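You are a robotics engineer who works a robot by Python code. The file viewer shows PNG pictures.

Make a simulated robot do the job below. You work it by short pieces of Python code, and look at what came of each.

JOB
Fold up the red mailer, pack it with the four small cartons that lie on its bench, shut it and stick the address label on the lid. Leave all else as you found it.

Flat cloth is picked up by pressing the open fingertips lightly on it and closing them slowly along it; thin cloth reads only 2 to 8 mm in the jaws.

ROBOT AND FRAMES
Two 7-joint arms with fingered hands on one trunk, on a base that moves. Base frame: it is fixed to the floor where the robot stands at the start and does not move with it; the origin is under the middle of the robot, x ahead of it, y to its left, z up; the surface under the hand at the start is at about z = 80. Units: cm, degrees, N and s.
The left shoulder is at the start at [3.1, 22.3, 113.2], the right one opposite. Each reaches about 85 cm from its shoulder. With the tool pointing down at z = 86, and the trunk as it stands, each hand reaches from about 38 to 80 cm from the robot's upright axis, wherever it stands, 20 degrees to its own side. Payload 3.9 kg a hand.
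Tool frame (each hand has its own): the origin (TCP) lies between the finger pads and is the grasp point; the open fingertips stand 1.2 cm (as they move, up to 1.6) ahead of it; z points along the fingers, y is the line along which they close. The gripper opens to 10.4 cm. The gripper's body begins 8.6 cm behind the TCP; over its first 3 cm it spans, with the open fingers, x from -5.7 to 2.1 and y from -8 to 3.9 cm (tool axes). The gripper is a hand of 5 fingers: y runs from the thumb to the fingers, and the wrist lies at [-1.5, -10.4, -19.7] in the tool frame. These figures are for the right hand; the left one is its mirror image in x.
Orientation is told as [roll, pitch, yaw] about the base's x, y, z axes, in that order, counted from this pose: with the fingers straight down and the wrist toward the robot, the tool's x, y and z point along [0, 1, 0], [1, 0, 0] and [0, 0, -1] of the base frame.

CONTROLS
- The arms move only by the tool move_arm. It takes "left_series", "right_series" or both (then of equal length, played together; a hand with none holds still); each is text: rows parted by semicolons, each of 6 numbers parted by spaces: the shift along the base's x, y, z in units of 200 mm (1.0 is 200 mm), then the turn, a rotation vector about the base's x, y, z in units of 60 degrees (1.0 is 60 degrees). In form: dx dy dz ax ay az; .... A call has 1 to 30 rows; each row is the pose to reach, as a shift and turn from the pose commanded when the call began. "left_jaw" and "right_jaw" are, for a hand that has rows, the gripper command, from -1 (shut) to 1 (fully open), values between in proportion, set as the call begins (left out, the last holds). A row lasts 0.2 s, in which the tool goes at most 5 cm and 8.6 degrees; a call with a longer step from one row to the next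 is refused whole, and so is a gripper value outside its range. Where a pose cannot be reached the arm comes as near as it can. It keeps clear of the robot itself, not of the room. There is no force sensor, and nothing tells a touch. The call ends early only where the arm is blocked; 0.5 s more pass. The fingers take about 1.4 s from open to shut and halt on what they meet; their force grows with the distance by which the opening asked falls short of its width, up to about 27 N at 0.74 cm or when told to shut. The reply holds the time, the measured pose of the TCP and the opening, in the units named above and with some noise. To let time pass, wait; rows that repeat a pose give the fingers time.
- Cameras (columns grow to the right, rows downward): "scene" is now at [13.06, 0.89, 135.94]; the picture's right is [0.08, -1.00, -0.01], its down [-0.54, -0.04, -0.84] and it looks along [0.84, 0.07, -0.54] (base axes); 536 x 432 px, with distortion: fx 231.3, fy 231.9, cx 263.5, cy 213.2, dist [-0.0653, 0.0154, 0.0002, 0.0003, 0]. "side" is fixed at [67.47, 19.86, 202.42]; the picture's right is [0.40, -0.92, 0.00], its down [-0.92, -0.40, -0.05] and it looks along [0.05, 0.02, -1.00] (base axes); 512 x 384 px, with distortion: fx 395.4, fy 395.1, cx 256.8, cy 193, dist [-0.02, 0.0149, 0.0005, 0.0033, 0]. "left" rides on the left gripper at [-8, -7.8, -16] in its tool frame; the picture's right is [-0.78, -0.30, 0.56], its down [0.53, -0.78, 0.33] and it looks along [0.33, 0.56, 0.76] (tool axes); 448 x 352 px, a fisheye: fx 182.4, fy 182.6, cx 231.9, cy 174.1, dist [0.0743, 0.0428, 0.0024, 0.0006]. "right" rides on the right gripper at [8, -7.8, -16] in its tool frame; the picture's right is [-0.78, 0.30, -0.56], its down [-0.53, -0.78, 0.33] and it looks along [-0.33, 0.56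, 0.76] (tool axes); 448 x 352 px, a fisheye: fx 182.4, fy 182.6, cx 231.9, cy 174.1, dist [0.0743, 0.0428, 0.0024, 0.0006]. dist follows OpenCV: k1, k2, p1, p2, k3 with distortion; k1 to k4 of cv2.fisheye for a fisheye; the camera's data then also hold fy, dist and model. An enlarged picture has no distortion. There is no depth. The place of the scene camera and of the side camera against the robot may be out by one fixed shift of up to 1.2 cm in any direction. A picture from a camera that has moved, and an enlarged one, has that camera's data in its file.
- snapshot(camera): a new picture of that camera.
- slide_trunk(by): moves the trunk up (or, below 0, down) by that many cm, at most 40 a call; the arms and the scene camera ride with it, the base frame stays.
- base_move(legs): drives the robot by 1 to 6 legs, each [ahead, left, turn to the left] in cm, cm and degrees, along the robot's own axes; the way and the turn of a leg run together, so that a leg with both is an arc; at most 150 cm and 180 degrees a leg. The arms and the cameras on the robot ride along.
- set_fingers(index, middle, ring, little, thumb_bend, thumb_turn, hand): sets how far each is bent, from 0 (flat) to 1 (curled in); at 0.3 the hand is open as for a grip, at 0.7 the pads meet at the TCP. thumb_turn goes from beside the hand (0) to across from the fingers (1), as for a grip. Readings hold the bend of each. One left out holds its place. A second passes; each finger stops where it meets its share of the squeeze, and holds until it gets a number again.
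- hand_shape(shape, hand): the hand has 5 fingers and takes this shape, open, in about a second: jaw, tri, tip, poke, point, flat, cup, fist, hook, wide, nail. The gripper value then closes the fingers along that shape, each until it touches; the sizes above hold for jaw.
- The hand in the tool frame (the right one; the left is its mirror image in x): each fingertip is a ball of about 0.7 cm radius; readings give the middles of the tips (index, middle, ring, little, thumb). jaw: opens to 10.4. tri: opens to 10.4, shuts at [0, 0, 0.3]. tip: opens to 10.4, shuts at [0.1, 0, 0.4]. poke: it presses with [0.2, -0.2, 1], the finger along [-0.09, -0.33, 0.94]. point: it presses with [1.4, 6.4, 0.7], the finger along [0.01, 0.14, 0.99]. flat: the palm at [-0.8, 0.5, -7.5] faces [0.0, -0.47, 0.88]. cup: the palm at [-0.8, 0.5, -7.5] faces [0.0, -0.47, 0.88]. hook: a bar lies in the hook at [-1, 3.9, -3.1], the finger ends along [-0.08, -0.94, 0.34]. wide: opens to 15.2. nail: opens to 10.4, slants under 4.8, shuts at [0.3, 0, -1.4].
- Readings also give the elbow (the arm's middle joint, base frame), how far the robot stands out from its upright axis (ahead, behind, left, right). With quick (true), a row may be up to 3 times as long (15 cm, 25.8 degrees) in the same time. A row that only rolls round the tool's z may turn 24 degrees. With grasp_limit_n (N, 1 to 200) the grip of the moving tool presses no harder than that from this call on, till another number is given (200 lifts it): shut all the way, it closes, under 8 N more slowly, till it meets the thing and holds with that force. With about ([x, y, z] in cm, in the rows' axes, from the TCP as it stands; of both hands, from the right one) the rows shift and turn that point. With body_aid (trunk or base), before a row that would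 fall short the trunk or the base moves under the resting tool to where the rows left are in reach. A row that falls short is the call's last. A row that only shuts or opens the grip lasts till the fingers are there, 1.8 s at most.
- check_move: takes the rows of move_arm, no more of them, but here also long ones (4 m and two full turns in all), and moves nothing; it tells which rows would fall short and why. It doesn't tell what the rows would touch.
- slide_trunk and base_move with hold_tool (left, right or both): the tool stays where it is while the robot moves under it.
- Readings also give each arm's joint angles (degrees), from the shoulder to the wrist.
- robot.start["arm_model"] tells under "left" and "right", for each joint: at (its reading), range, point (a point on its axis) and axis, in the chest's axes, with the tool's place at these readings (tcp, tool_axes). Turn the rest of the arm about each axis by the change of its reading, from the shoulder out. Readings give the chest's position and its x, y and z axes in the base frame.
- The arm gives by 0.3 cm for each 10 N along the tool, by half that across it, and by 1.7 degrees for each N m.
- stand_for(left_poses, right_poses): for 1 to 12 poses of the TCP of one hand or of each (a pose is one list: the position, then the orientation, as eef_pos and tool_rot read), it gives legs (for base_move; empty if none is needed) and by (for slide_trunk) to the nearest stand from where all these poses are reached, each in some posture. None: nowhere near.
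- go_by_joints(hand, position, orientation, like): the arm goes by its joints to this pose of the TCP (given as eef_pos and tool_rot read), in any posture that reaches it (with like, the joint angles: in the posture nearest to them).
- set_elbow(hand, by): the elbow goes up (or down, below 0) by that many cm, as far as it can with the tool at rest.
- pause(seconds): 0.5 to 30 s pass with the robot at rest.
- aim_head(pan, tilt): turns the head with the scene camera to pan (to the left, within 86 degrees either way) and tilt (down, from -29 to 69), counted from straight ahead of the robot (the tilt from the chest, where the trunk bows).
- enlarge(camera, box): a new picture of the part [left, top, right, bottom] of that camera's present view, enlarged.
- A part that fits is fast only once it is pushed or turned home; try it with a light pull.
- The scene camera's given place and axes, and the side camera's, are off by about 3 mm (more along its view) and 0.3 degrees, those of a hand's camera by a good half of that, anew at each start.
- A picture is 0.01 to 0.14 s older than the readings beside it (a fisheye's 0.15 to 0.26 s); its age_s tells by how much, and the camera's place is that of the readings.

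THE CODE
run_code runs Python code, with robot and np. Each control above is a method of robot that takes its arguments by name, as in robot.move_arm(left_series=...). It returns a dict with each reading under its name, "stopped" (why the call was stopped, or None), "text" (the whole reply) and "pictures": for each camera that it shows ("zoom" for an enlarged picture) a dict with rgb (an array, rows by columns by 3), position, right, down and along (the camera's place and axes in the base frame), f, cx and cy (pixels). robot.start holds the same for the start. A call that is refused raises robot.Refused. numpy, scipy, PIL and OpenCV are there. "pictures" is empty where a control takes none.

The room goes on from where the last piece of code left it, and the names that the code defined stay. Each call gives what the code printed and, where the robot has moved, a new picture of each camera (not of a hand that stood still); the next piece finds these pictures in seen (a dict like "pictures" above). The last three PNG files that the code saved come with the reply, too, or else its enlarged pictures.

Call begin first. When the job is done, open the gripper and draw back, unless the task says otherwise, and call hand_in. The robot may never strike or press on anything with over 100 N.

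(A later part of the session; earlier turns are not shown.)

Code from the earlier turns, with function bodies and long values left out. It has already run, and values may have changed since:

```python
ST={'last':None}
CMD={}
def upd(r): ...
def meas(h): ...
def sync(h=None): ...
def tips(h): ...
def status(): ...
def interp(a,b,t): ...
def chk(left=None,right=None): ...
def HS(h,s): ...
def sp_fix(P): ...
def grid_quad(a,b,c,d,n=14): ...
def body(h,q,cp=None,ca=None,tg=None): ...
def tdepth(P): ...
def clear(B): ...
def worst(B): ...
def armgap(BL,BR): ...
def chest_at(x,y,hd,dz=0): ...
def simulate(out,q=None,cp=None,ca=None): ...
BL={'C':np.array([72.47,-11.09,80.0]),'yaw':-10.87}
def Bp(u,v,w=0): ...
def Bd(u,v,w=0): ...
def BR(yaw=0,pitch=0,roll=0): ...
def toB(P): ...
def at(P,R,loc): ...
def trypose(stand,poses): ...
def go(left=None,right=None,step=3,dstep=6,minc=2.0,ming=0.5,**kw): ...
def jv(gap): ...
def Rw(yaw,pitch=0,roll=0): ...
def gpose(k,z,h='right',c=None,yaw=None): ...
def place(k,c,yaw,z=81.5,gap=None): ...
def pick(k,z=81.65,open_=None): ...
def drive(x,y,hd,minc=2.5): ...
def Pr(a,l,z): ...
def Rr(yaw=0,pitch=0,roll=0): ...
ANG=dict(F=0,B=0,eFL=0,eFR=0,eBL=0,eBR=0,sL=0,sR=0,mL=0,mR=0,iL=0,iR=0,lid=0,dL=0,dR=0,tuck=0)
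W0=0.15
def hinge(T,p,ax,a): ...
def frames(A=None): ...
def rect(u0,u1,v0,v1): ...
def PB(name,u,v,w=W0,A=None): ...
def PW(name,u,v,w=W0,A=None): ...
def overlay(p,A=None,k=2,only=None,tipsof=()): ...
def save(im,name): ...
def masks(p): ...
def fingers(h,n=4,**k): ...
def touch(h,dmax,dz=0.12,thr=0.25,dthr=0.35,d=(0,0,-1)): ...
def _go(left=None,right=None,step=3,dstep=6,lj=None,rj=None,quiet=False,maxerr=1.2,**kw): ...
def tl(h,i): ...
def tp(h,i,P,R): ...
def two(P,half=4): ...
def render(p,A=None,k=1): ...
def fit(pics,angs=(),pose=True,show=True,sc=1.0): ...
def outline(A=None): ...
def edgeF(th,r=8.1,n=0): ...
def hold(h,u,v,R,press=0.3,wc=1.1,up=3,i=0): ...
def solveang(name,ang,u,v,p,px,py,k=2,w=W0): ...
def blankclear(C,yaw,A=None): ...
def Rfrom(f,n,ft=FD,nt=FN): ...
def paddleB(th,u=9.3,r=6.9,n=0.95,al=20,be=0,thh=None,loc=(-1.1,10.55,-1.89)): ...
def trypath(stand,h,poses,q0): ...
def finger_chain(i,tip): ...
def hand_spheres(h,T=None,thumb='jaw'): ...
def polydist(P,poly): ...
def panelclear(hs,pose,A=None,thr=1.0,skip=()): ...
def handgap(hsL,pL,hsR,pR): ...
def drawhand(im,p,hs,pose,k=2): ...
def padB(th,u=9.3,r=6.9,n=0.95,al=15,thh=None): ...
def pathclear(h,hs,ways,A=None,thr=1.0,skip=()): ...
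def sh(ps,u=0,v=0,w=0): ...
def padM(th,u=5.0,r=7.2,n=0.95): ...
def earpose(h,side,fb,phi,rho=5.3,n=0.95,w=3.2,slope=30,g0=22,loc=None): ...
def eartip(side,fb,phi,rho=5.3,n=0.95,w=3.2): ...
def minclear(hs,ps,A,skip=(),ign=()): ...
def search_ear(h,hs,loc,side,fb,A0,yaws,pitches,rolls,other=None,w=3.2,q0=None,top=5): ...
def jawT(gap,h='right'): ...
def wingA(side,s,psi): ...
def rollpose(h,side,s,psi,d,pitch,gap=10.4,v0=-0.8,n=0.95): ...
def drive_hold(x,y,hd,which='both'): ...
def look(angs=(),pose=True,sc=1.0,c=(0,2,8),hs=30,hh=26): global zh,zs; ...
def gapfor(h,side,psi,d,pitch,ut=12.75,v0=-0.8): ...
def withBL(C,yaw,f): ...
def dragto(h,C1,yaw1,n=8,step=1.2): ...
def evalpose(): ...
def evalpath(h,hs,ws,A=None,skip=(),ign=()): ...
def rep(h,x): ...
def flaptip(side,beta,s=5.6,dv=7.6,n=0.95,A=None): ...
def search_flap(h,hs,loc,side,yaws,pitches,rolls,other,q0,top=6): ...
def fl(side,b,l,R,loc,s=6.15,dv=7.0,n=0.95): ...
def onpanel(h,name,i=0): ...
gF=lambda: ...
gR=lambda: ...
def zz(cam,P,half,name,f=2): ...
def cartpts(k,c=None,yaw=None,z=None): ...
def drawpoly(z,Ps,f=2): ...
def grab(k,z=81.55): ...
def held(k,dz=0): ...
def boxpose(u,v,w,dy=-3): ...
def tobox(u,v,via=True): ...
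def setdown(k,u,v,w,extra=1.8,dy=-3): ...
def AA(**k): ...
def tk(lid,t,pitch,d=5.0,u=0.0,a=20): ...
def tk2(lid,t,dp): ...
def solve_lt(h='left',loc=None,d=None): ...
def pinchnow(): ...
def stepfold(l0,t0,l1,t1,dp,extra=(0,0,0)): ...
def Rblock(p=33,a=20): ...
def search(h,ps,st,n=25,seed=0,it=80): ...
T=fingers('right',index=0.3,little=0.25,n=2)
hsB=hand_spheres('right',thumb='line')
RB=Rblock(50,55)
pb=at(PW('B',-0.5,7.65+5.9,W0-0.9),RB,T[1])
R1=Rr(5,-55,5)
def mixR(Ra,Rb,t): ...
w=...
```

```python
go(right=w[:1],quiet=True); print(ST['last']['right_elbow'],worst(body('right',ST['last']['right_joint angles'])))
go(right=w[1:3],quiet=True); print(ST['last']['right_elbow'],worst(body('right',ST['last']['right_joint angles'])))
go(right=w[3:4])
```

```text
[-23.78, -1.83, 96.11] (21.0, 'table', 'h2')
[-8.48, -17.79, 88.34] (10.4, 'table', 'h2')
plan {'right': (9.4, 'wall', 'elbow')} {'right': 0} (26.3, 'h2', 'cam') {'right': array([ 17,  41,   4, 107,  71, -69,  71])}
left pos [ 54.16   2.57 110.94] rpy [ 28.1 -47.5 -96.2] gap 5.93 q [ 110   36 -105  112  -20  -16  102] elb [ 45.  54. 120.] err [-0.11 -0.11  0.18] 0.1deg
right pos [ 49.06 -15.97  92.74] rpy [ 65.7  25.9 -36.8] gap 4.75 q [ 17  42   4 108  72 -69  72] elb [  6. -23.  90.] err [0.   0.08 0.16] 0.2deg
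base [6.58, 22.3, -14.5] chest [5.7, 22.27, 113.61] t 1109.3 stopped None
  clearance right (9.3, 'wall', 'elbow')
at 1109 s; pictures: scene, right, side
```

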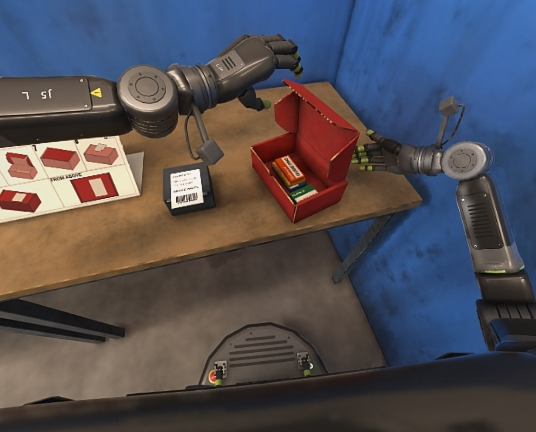

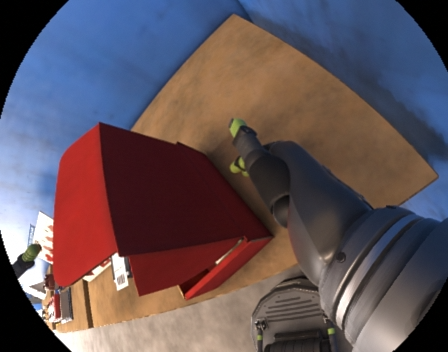

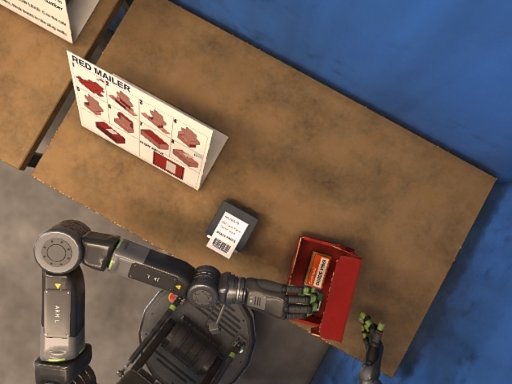

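```python
sync('right')
go(right=[sh(pb,v=3),sh(pb,v=0.7)],step=1.5)
print([toB(t).round(2).tolist() for t in tips('right')],[onpanel('right','B',i).round(2).tolist() for i in range(3)])
z=zz('right',Bp(11,4,9),9,'a.png')
z=zz('left',Bp(-10,4,9),9,'b.png')
z=zz('scene',Bp(11,5,9),7,'c.png')
```

```text
plan {'right': (7.3, 'table', 'h2')} {'right': 0} (24.0, 'h2', 'cam') {'right': array([ 24,  34,  -6, 103,  61, -65,  74])}
left pos [ 54.17   2.58 110.94] rpy [ 28.2 -47.6 -96.2] gap 5.93 q [ 110   36 -105  112  -20  -16  102] elb [ 45.  53. 120.] err [-0.1  -0.1   0.18] 0.2deg
right pos [ 54.3  -10.85  89.45] rpy [ 65.8  26.2 -37.2] gap 4.75 q [ 24  34  -6 103  61 -65  74] elb [ 10. -20.  88.] err [-0.04  0.03 -0.13] 0.3deg
base [6.58, 22.3, -14.5] chest [5.72, 22.29, 113.66] t 1111.1 stopped None
  clearance right (7.2, 'table', 'h2')
[[-1.06, 9.29, 7.36], [-0.45, 9.63, 5.84], [0.58, 9.9, 4.55], [3.0, 11.58, 3.63], [-0.58, 13.38, 12.14]] [[-1.06, 14.95, -0.98], [-0.45, 13.46, -1.43], [0.58, 12.2, -1.79]]
at 1111 s; pictures: scene, right, side, a.png, b.png, c.png
```

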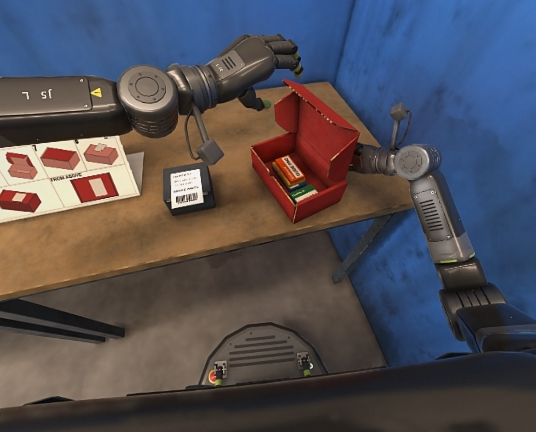

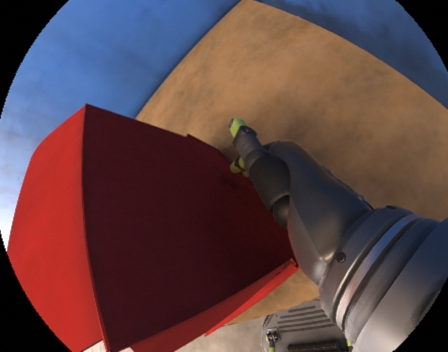

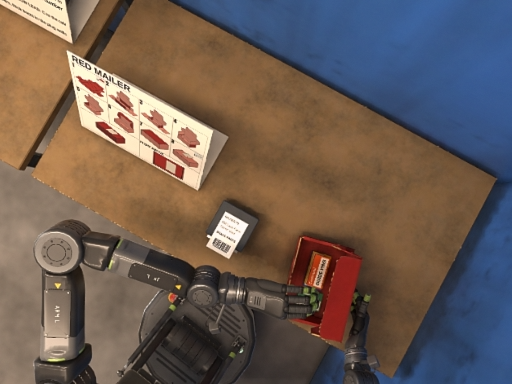

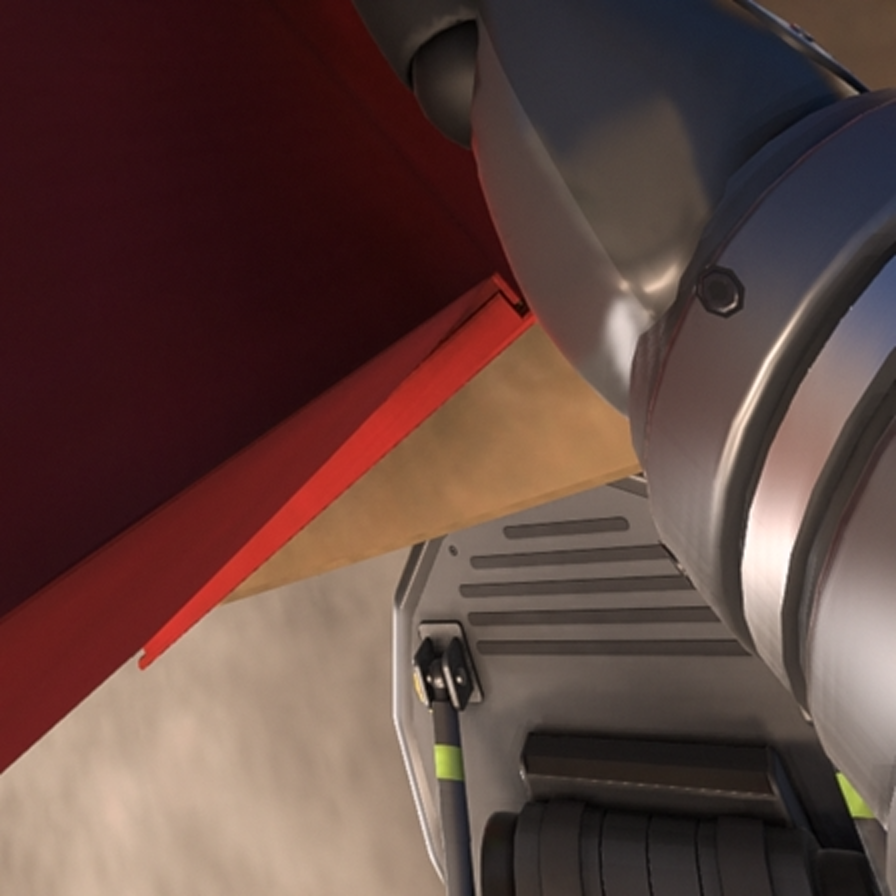

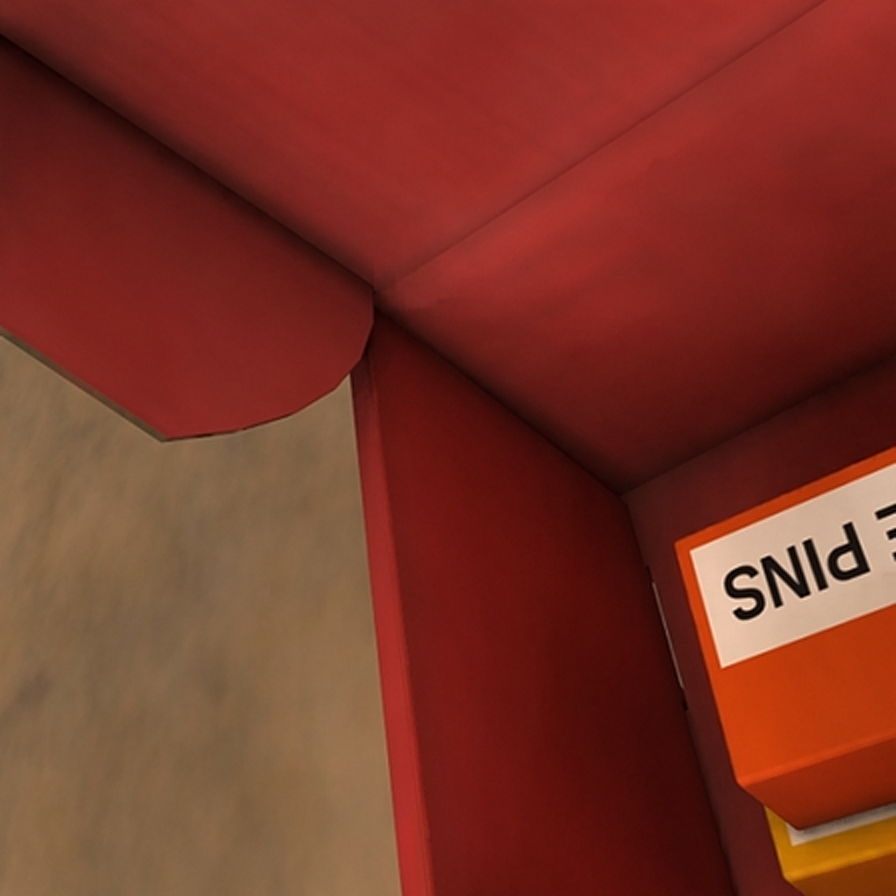

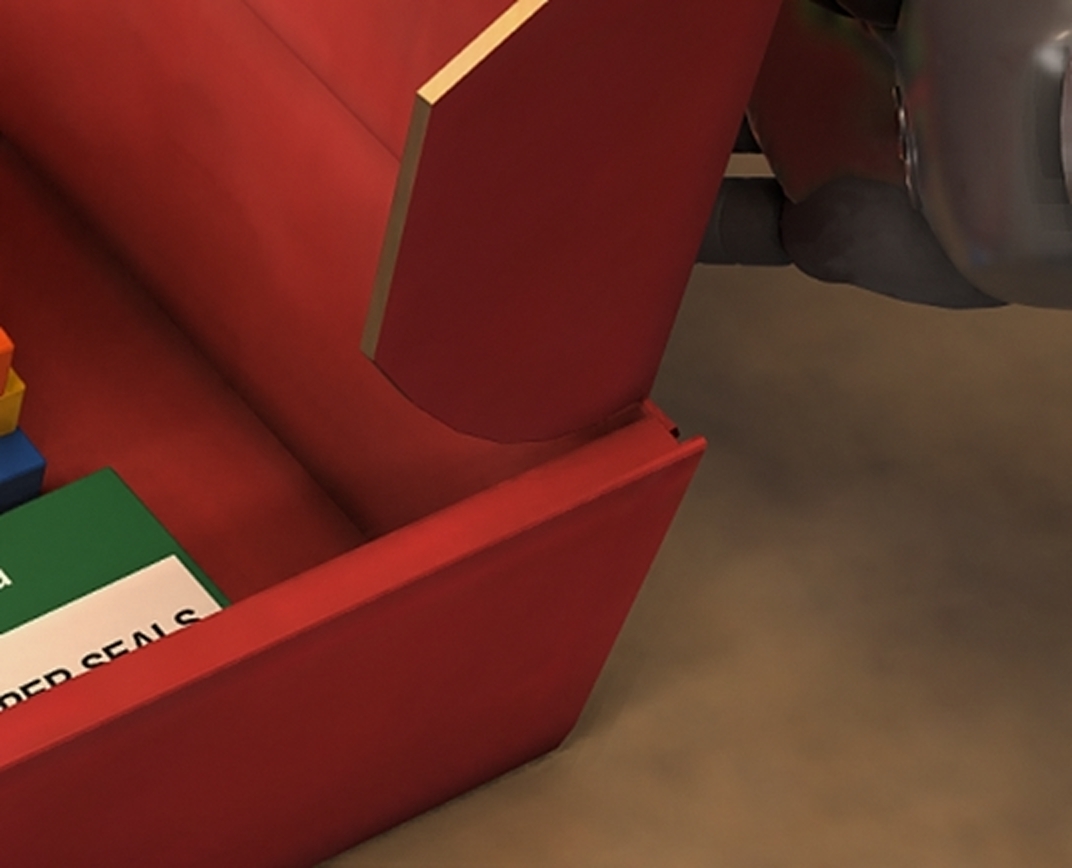

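```python
rim=PB('F',0,-15.75); print('rim',rim,'hinge',PB('B',0,15.75))
for lid in (50,55,60,65,70,75):
    print(lid,[ (t,PB('tuck',0,38.15,W0,AA(lid=lid,tuck=t))[1:].round(1).tolist()) for t in (85,95,100,105)])
TL=jawT(10.4,'left')
def pt(lid,t,pitch,d,off=0,u=0,yaw=0,T=None):
    T=TL if T is None else T
    return at(PW('tuck',u,30.65+d,W0-0.87-off,AA(lid=lid,tuck=t)),BR(yaw,pitch),T[1])
hsL=hand_spheres('left',TL)
SEQ=[(12,54,-12,6.0),(22,60,-14,5.85),(32,68,-17,5.65),(42,79,-20,5.45),(50,90,-23,5.25),(57,101,-26,5.05),(64,102,-28,4.95),(71,100,-30,4.9)]
w=[pt(*SEQ[0],off=5),pt(*SEQ[0],off=1.5)]
print(evalpath('left',hsL,w,skip=('middle',)))
print(evalpath('left',hsL,w+[pt(*s) for s in SEQ],ign=('tuck','lid','dL','dR')))
for s in SEQ: print(s,toB(pt(*s)[0]+pt(*s)[1]@TL[1]).round(1),panelclear(hsL,pt(*s),AA(lid=s[0],tuck=s[1]),thr=1.5,skip=('indextip','middletip','ringtip')))
print(chk(left=w+[pt(*s) for s in SEQ]))
```

```text
rim [ 0.   -8.07  8.24] hinge [0.   8.22 8.23]
50 [(85, [-8.2, 13.7]), (95, [-7.2, 12.8]), (100, [-6.7, 12.4]), (105, [-6.1, 12.0])]
55 [(85, [-8.6, 12.2]), (95, [-7.6, 11.4]), (100, [-7.0, 11.0]), (105, [-6.4, 10.8])]
60 [(85, [-8.9, 10.7]), (95, [-7.8, 10.0]), (100, [-7.2, 9.7]), (105, [-6.6, 9.5])]
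65 [(85, [-9.0, 9.2]), (95, [-7.9, 8.6]), (100, [-7.3, 8.4]), (105, [-6.6, 8.2])]
70 [(85, [-9.0, 7.7]), (95, [-7.8, 7.2]), (100, [-7.2, 7.0]), (105, [-6.6, 6.9])]
75 [(85, [-8.9, 6.2]), (95, [-7.7, 5.8]), (100, [-7.0, 5.7]), (105, [-6.4, 5.6])]
((1.6, 'tuck', 'indextip'), (24.0, 'disp', 'wrist'), 0, (17.6, 'h2', 'cam'), array([ 139,    3, -139,   83,   11,   24,  124]))
((0.5, 'F', 'indextip'), (5.1, 'disp', 'h1'), 0, (17.5, 'h2', 'cam'), array([  91,   37, -112,  103,  -10,    0,   92]))
(12, 54, -12, 6.0) [ 0.   1.3 26.6] {'tuck': (0.3, 'index2')}
(22, 60, -14, 5.85) [-0.  -1.9 24.5] {'tuck': (0.5, 'index2')}
(32, 68, -17, 5.65) [-0.  -4.5 21.7] {'tuck': (0.6, 'index2')}
(42, 79, -20, 5.45) [-0.  -6.2 18.3] {'tuck': (0.5, 'middle2')}
(50, 90, -23, 5.25) [-0.  -6.8 15.4] {'tuck': (0.5, 'middle2')}
(57, 101, -26, 5.05) [-0.  -6.7 13. ] {'tuck': (0.3, 'middle2')}
(64, 102, -28, 4.95) [-0.  -7.  11.2] {'tuck': (0.3, 'middle2')}
(71, 100, -30, 4.9) [-0.  -7.5  9.5] {'F': (0.8, 'index2'), 'tuck': (0.3, 'middle2')}
every row is in reach
left fingertips at the last pose, as now bent (base frame): [[52.9, 4.6, 88.4], [54.6, 4.8, 88.4], [56.1, 5.3, 88.8], [57.5, 5.9, 89.9], [52.5, 11.1, 84.8]]
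at 1111 s; pictures: scene, side
```

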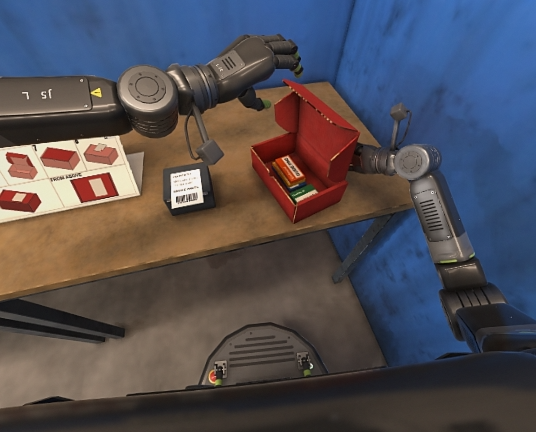

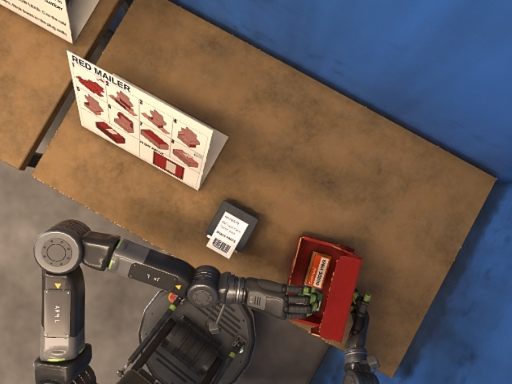

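```python
r=upd(robot.set_elbow(hand='left',by=-10)); status(); sync('left')
print(evalpath('left',hsL,w,skip=('middle',)))
print(evalpath('left',hsL,w+[pt(*s) for s in SEQ],ign=('tuck','lid','dL','dR')))
```

```text
left pos [ 54.19   2.59 110.93] rpy [ 28.1 -47.5 -96.1] gap 5.93 q [ 89  37 -80 112  30 -18  39] elb [ 46.  54. 111.] err [-0.08 -0.09  0.17] 0.1deg
right pos [ 54.3  -10.89  89.47] rpy [ 65.8  26.2 -37.2] gap 4.75 q [ 24  34  -6 103  61 -65  75] elb [ 11. -21.  88.] err [-0.04 -0.01 -0.11] 0.3deg
base [6.58, 22.3, -14.5] chest [5.74, 22.28, 113.54] t 1112.8 stopped None
((1.6, 'tuck', 'indextip'), (24.1, 'disp', 'wrist'), 0, (17.6, 'h2', 'cam'), array([ 117,   17, -104,   83,  117,  -38,   -6]))
((0.5, 'F', 'indextip'), (5.1, 'disp', 'h1'), 0, (17.6, 'h2', 'cam'), array([ 104,   31, -130,  103,   97,   13,   -6]))
at 1113 s; pictures: scene, side
```

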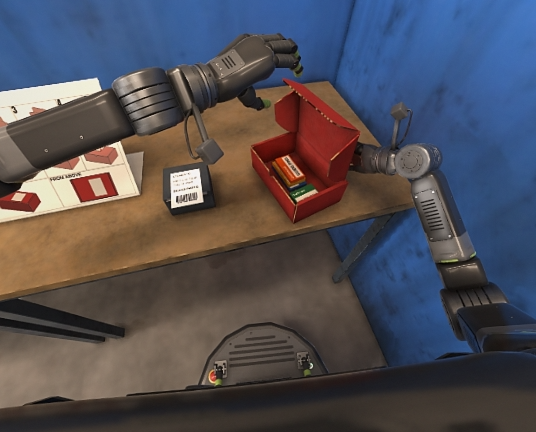

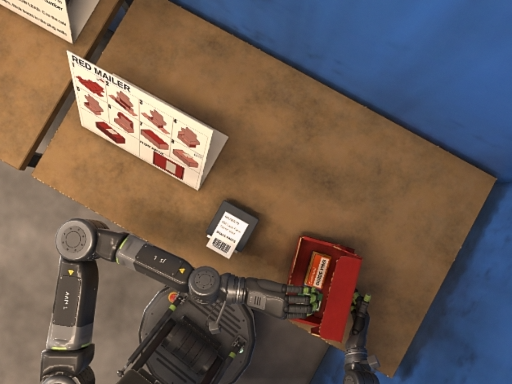

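```python
go(left=w[:1],lj=1,quiet=True); upd(robot.set_elbow(hand='left',by=-7)); sync('left')
TL=np.array(ST['last']['left_fingertips']); print(TL)
go(left=pt(*SEQ[0],off=1.0),step=1.5)
print([onpanel('left','tuck',i).round(2).tolist() for i in range(3)])
def repL():
    print('errL',meas('left')[0]-CMD['left'][0],'errR',meas('right')[0]-CMD['right'][0],'tipL',toB(tips('left')[1]).round(2),'Ltips',np.array(ST['last']['left_fingertips'])[:3,1],'Rtips',np.array(ST['last']['right_fingertips'])[:3,1])
go(left=pt(*SEQ[0]),step=0.6,quiet=True); repL()
go(left=pt(*SEQ[1]),step=0.8,quiet=True); repL()
ANG.update(lid=22,tuck=60)
look(('lid','tuck'),c=(0,3,14),hs=26,hh=24)
print([onpanel('left','tuck',i).round(2).tolist() for i in range(3)])
```

```text
[[-0.64  5.72  0.25]
 [ 1.08  5.86  0.35]
 [ 2.71  5.91  0.02]
 [ 4.29  5.7  -1.93]
 [ 0.02 -6.    0.13]]
plan {'left': (24.3, 'disp', 'elbow')} {'left': 0} (17.5, 'h2', 'cam') {'left': array([100,  17, -78,  84,  93, -55,   1])}
left pos [ 54.46  -0.52 106.75] rpy [ -0.1 -12.4 -81.4] gap 9.71 q [100  17 -78  84  93 -55   1] elb [ 48.  43. 116.] err [-0.    0.01  0.17] 0.4deg
right pos [ 54.35 -10.97  89.45] rpy [ 65.9  26.1 -37.3] gap 4.75 q [ 24  34  -6 104  61 -65  75] elb [ 10. -21.  88.] err [ 0.01 -0.09 -0.13] 0.4deg
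base [6.58, 22.3, -14.5] chest [5.84, 22.33, 113.28] t 1118.0 stopped None
  clearance left (24.2, 'disp', 'elbow')
[[1.73, 36.89, -1.94], [0.02, 36.71, -1.96], [-1.62, 36.88, -2.24]]
errL [0.05 0.05 0.17] errR [ 0.01 -0.09 -0.13] tipL [-0.04  1.21 26.75] Ltips [5.72 5.86 5.91] Rtips [5.4  5.91 6.01]
errL [ 0.03 -0.26  0.13] errR [ 0.   -0.09 -0.12] tipL [ 0.06 -1.43 24.58] Ltips [6.11 6.08 5.91] Rtips [5.4  5.91 6.01]
fit [56.09 -4.34] yaw -81.15 {'lid': 18.8, 'tuck': 64.3} cost 12184->10580
[[1.75, 36.75, -0.85], [0.01, 36.69, -0.66], [-1.64, 37.01, -0.97]]
at 1121 s; pictures: scene, left, side, a.png, b.png
```

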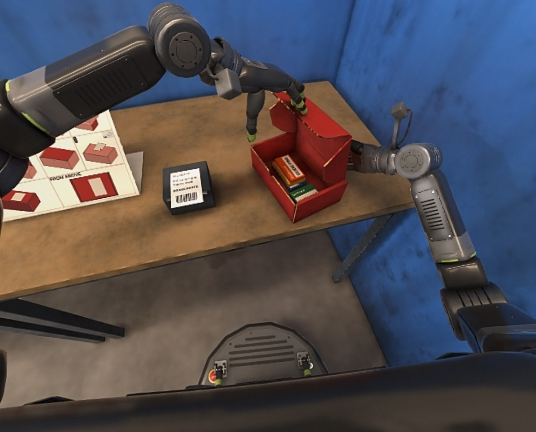

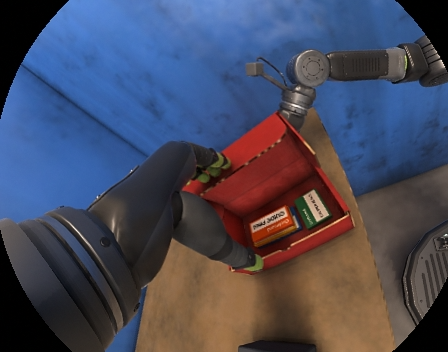

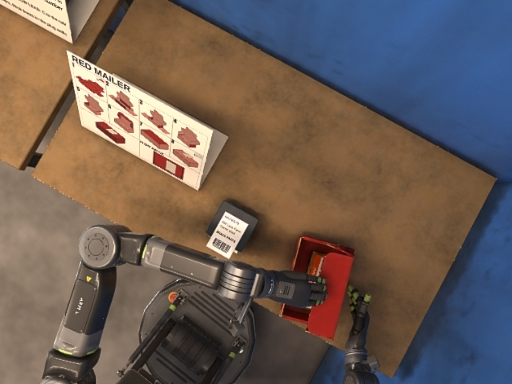

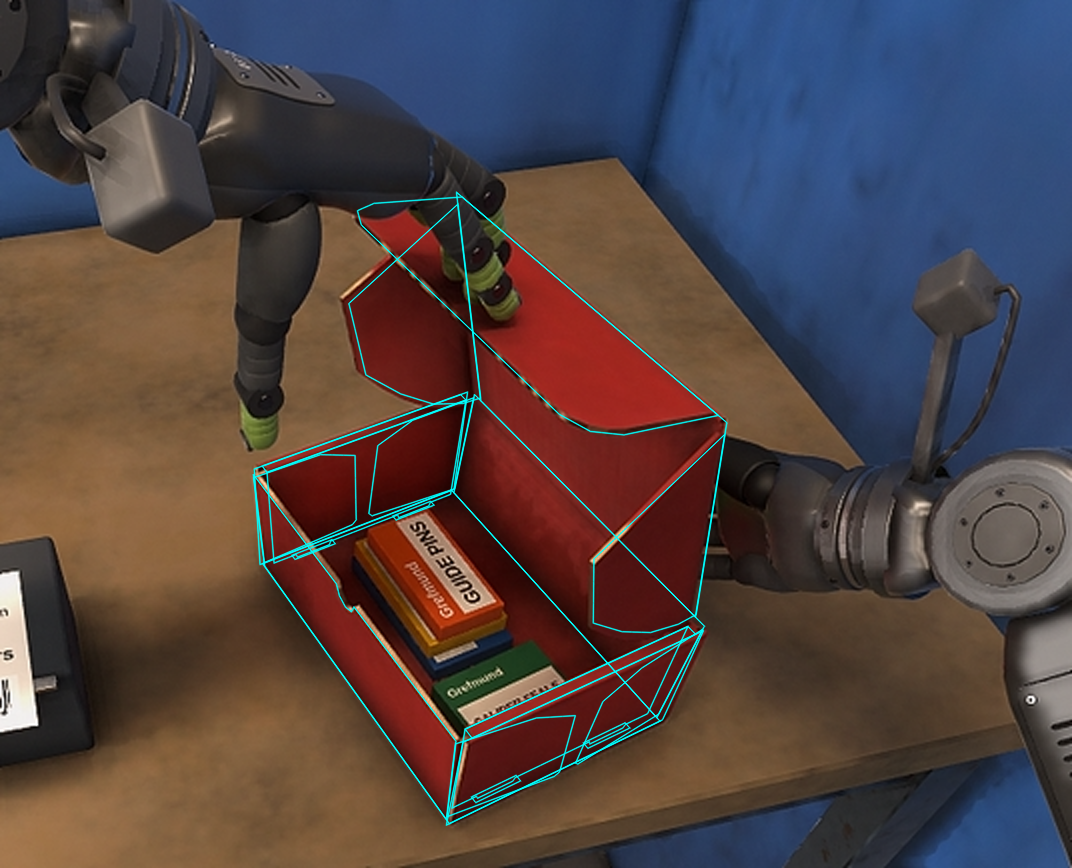

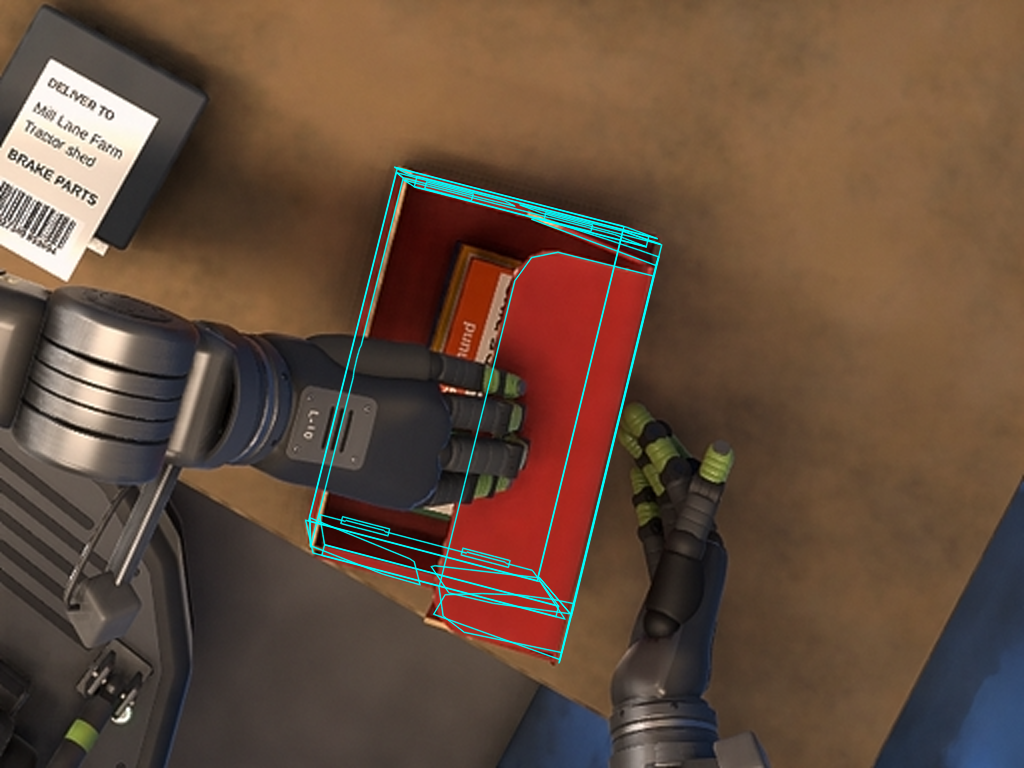

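```python
z=zz('scene',Bp(-11,5,10),6,'a.png')
z=zz('scene',Bp(11,5,10),6,'b.png')
z=zz('side',Bp(-11,3,10),9,'c.png')
```

```text
at 1121 s; pictures: a.png, b.png, c.png
```

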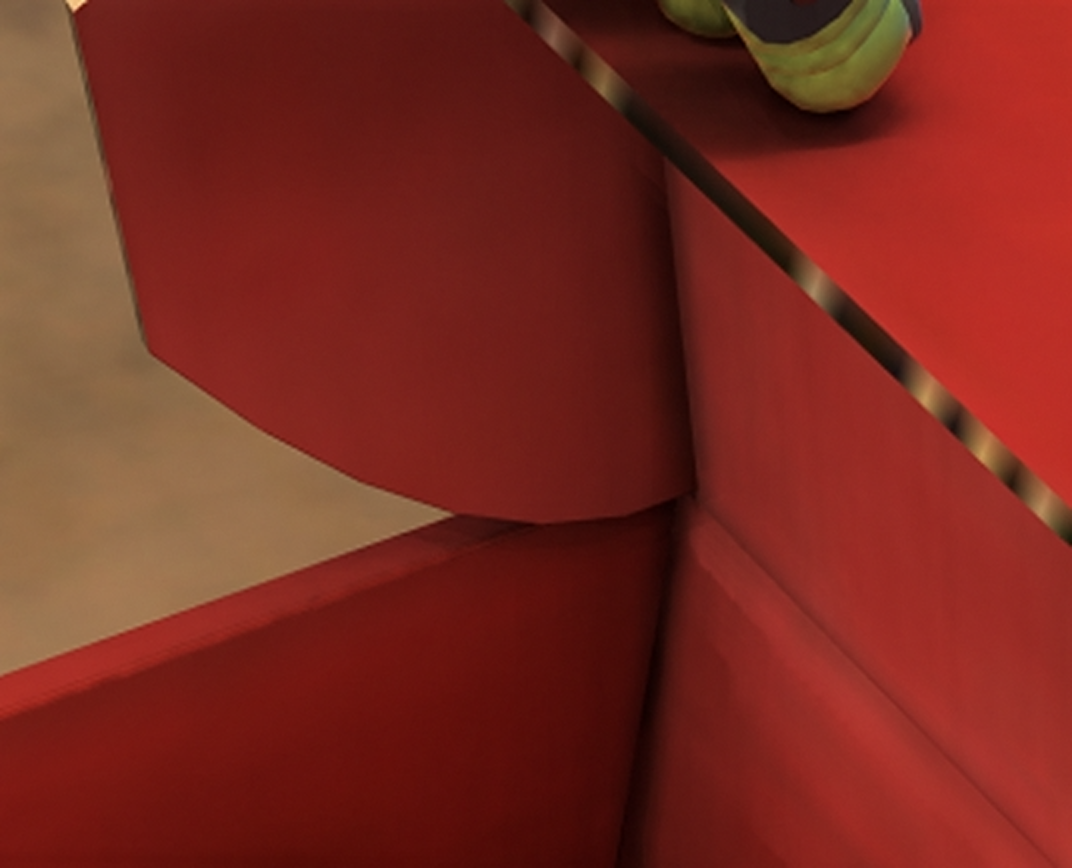

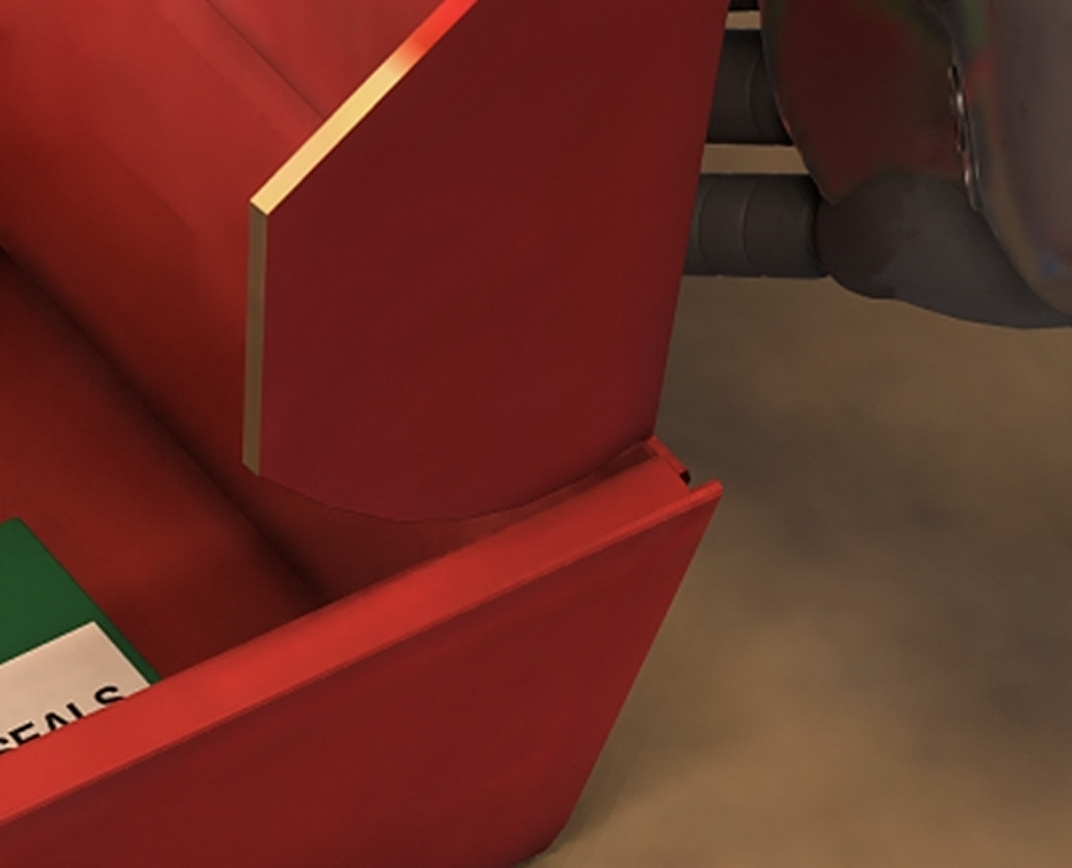

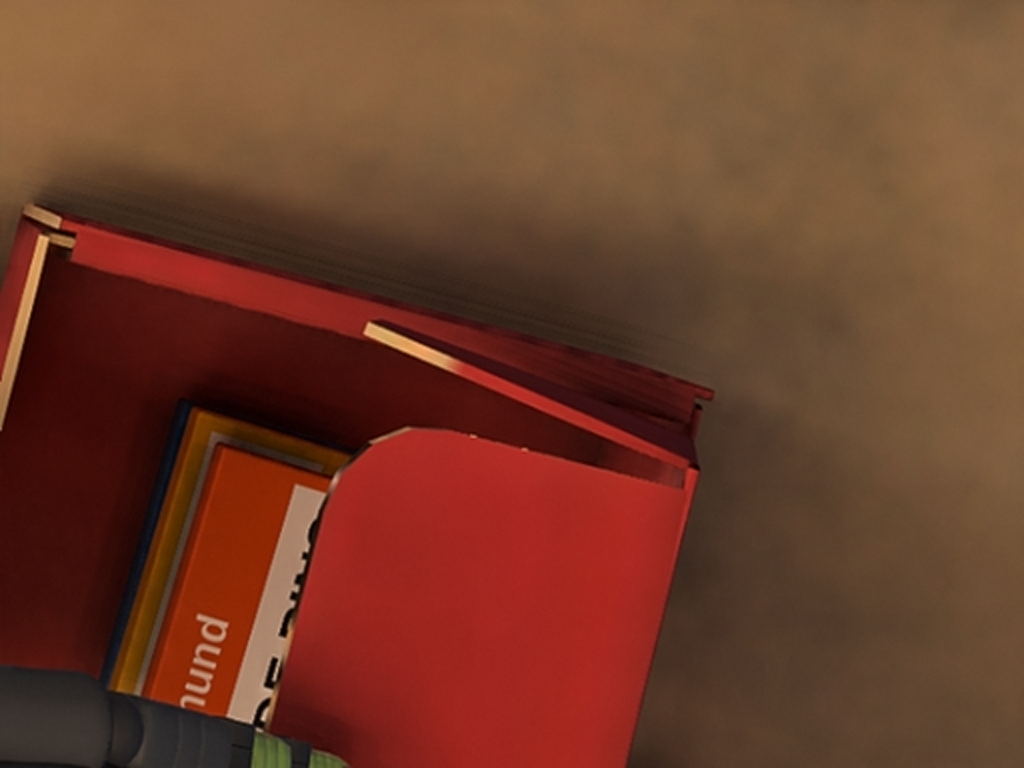

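```python
go(left=pt(26,68,-15,5.9),step=0.6,quiet=True); repL()
ANG.update(lid=23,tuck=72)
look(('lid','tuck','dL','dR'),c=(0,3,14),hs=26,hh=24)
print([onpanel('left','tuck',i).round(2).tolist() for i in range(3)])
```

```text
errL [-0.01 -0.01  0.27] errR [ 0.01 -0.06 -0.12] tipL [ 0.04 -3.03 23.21] Ltips [5.93 6.08 5.91] Rtips [5.4  5.91 6.01]
fit [56.08 -4.2 ] yaw -81.72 {'lid': 23.8, 'tuck': 73.7, 'dL': 84.6, 'dR': 90.7} cost 10878->10088
[[1.78, 36.83, -1.39], [0.08, 36.64, -1.17], [-1.57, 36.91, -1.54]]
at 1124 s; pictures: scene, left, side, a.png, b.png
```

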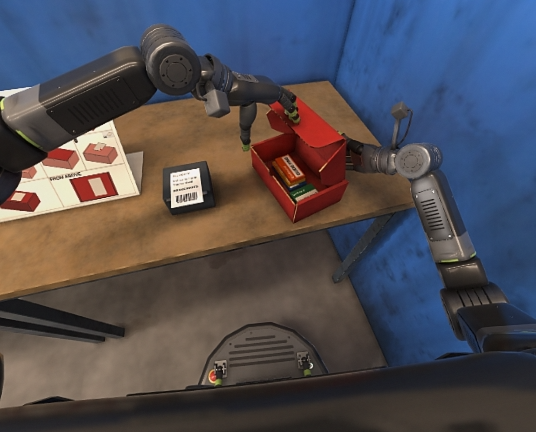

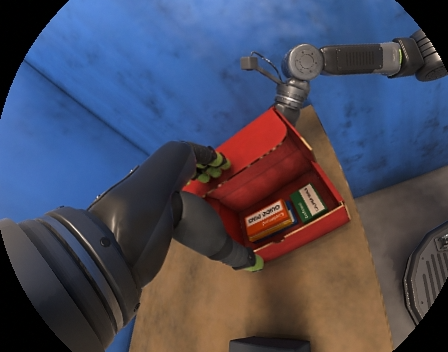

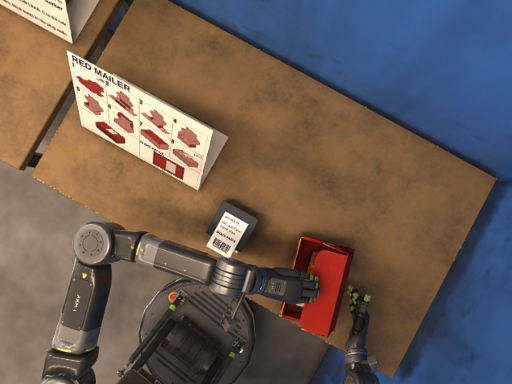

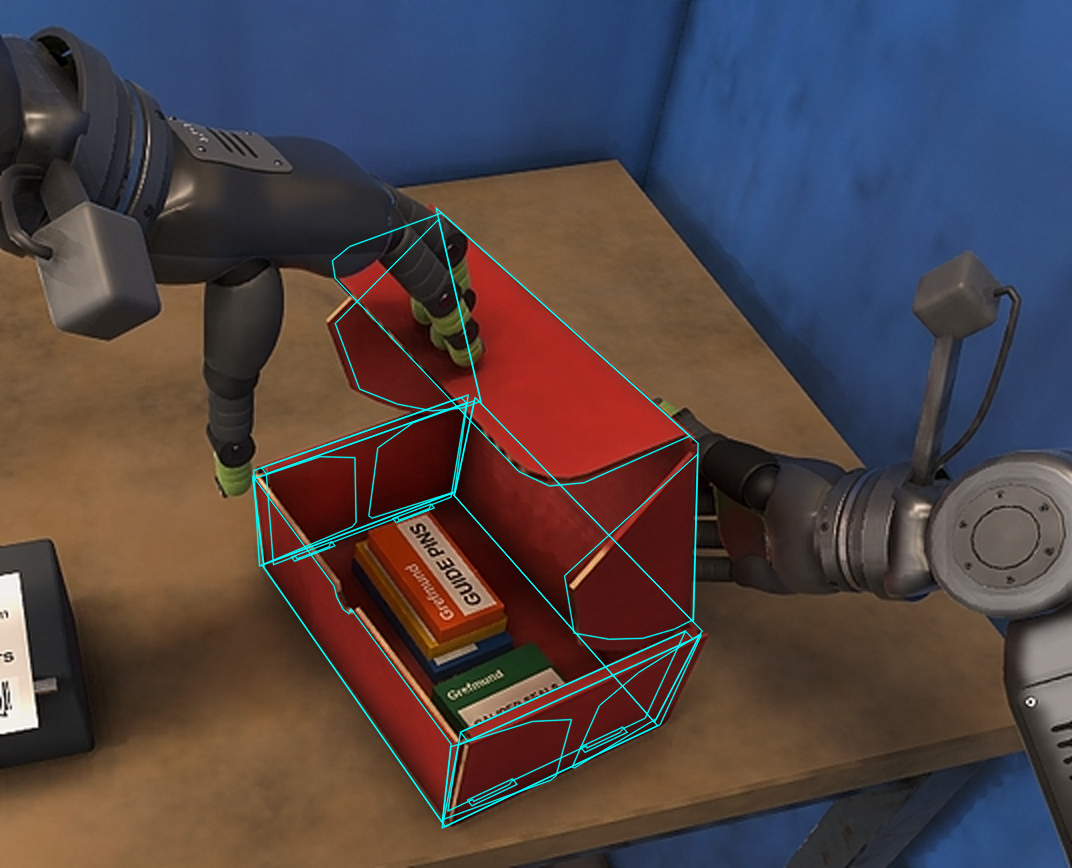

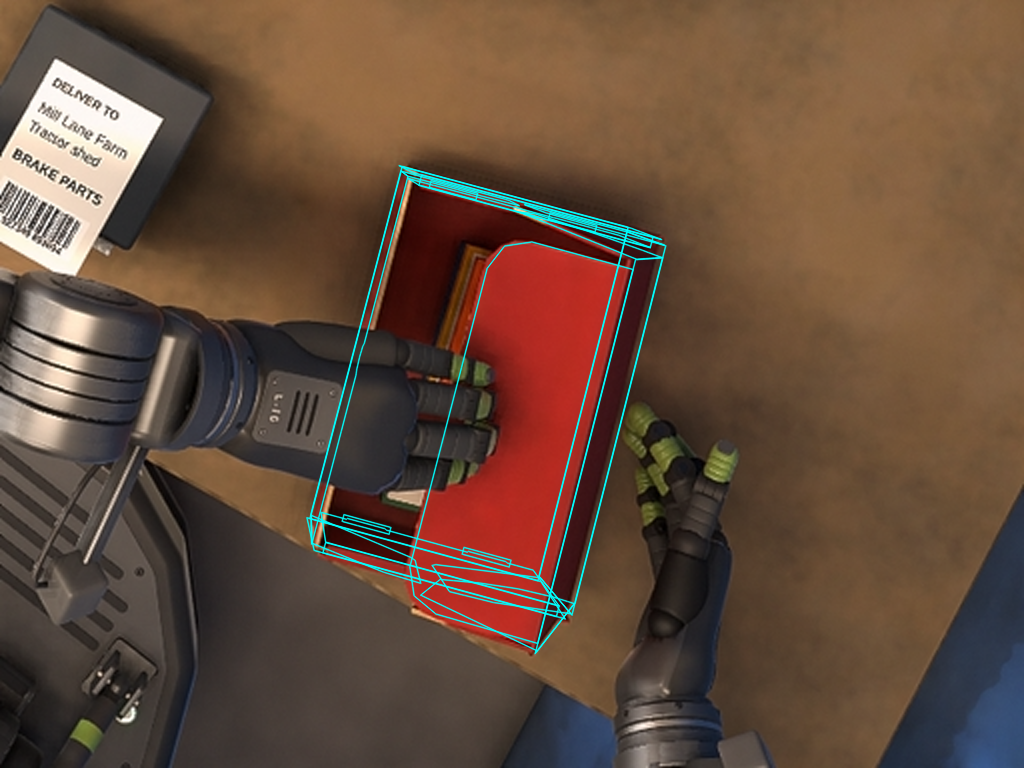

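```python
BL['C']=np.array([56.1,-4.36,80.]); BL['yaw']=-81.2; ANG.update(dL=83,dR=85)
go(left=[pt(30,71,-16,5.85),pt(35,74,-18,5.75)],step=0.6,quiet=True); repL()
ANG.update(lid=34,tuck=76)
look(('lid','tuck'),c=(0,3,12),hs=24,hh=22)
print([onpanel('left','tuck',i).round(2).tolist() for i in range(3)])
z=zz('scene',Bp(11,3,10),7,'c.png')
```

```text
errL [ 0.08 -0.14  0.35] errR [-0.01 -0.07 -0.12] tipL [-0.03 -5.24 20.67] Ltips [5.93 5.7  5.91] Rtips [5.4  5.91 6.01]
fit [56.11 -4.33] yaw -81.34 {'lid': 25.3, 'tuck': 80.8} cost 18936->11733
[[1.7, 38.58, -0.33], [0.0, 38.79, -0.12], [-1.65, 38.62, -0.5]]
at 1131 s; pictures: scene, left, side, a.png, b.png, c.png
```

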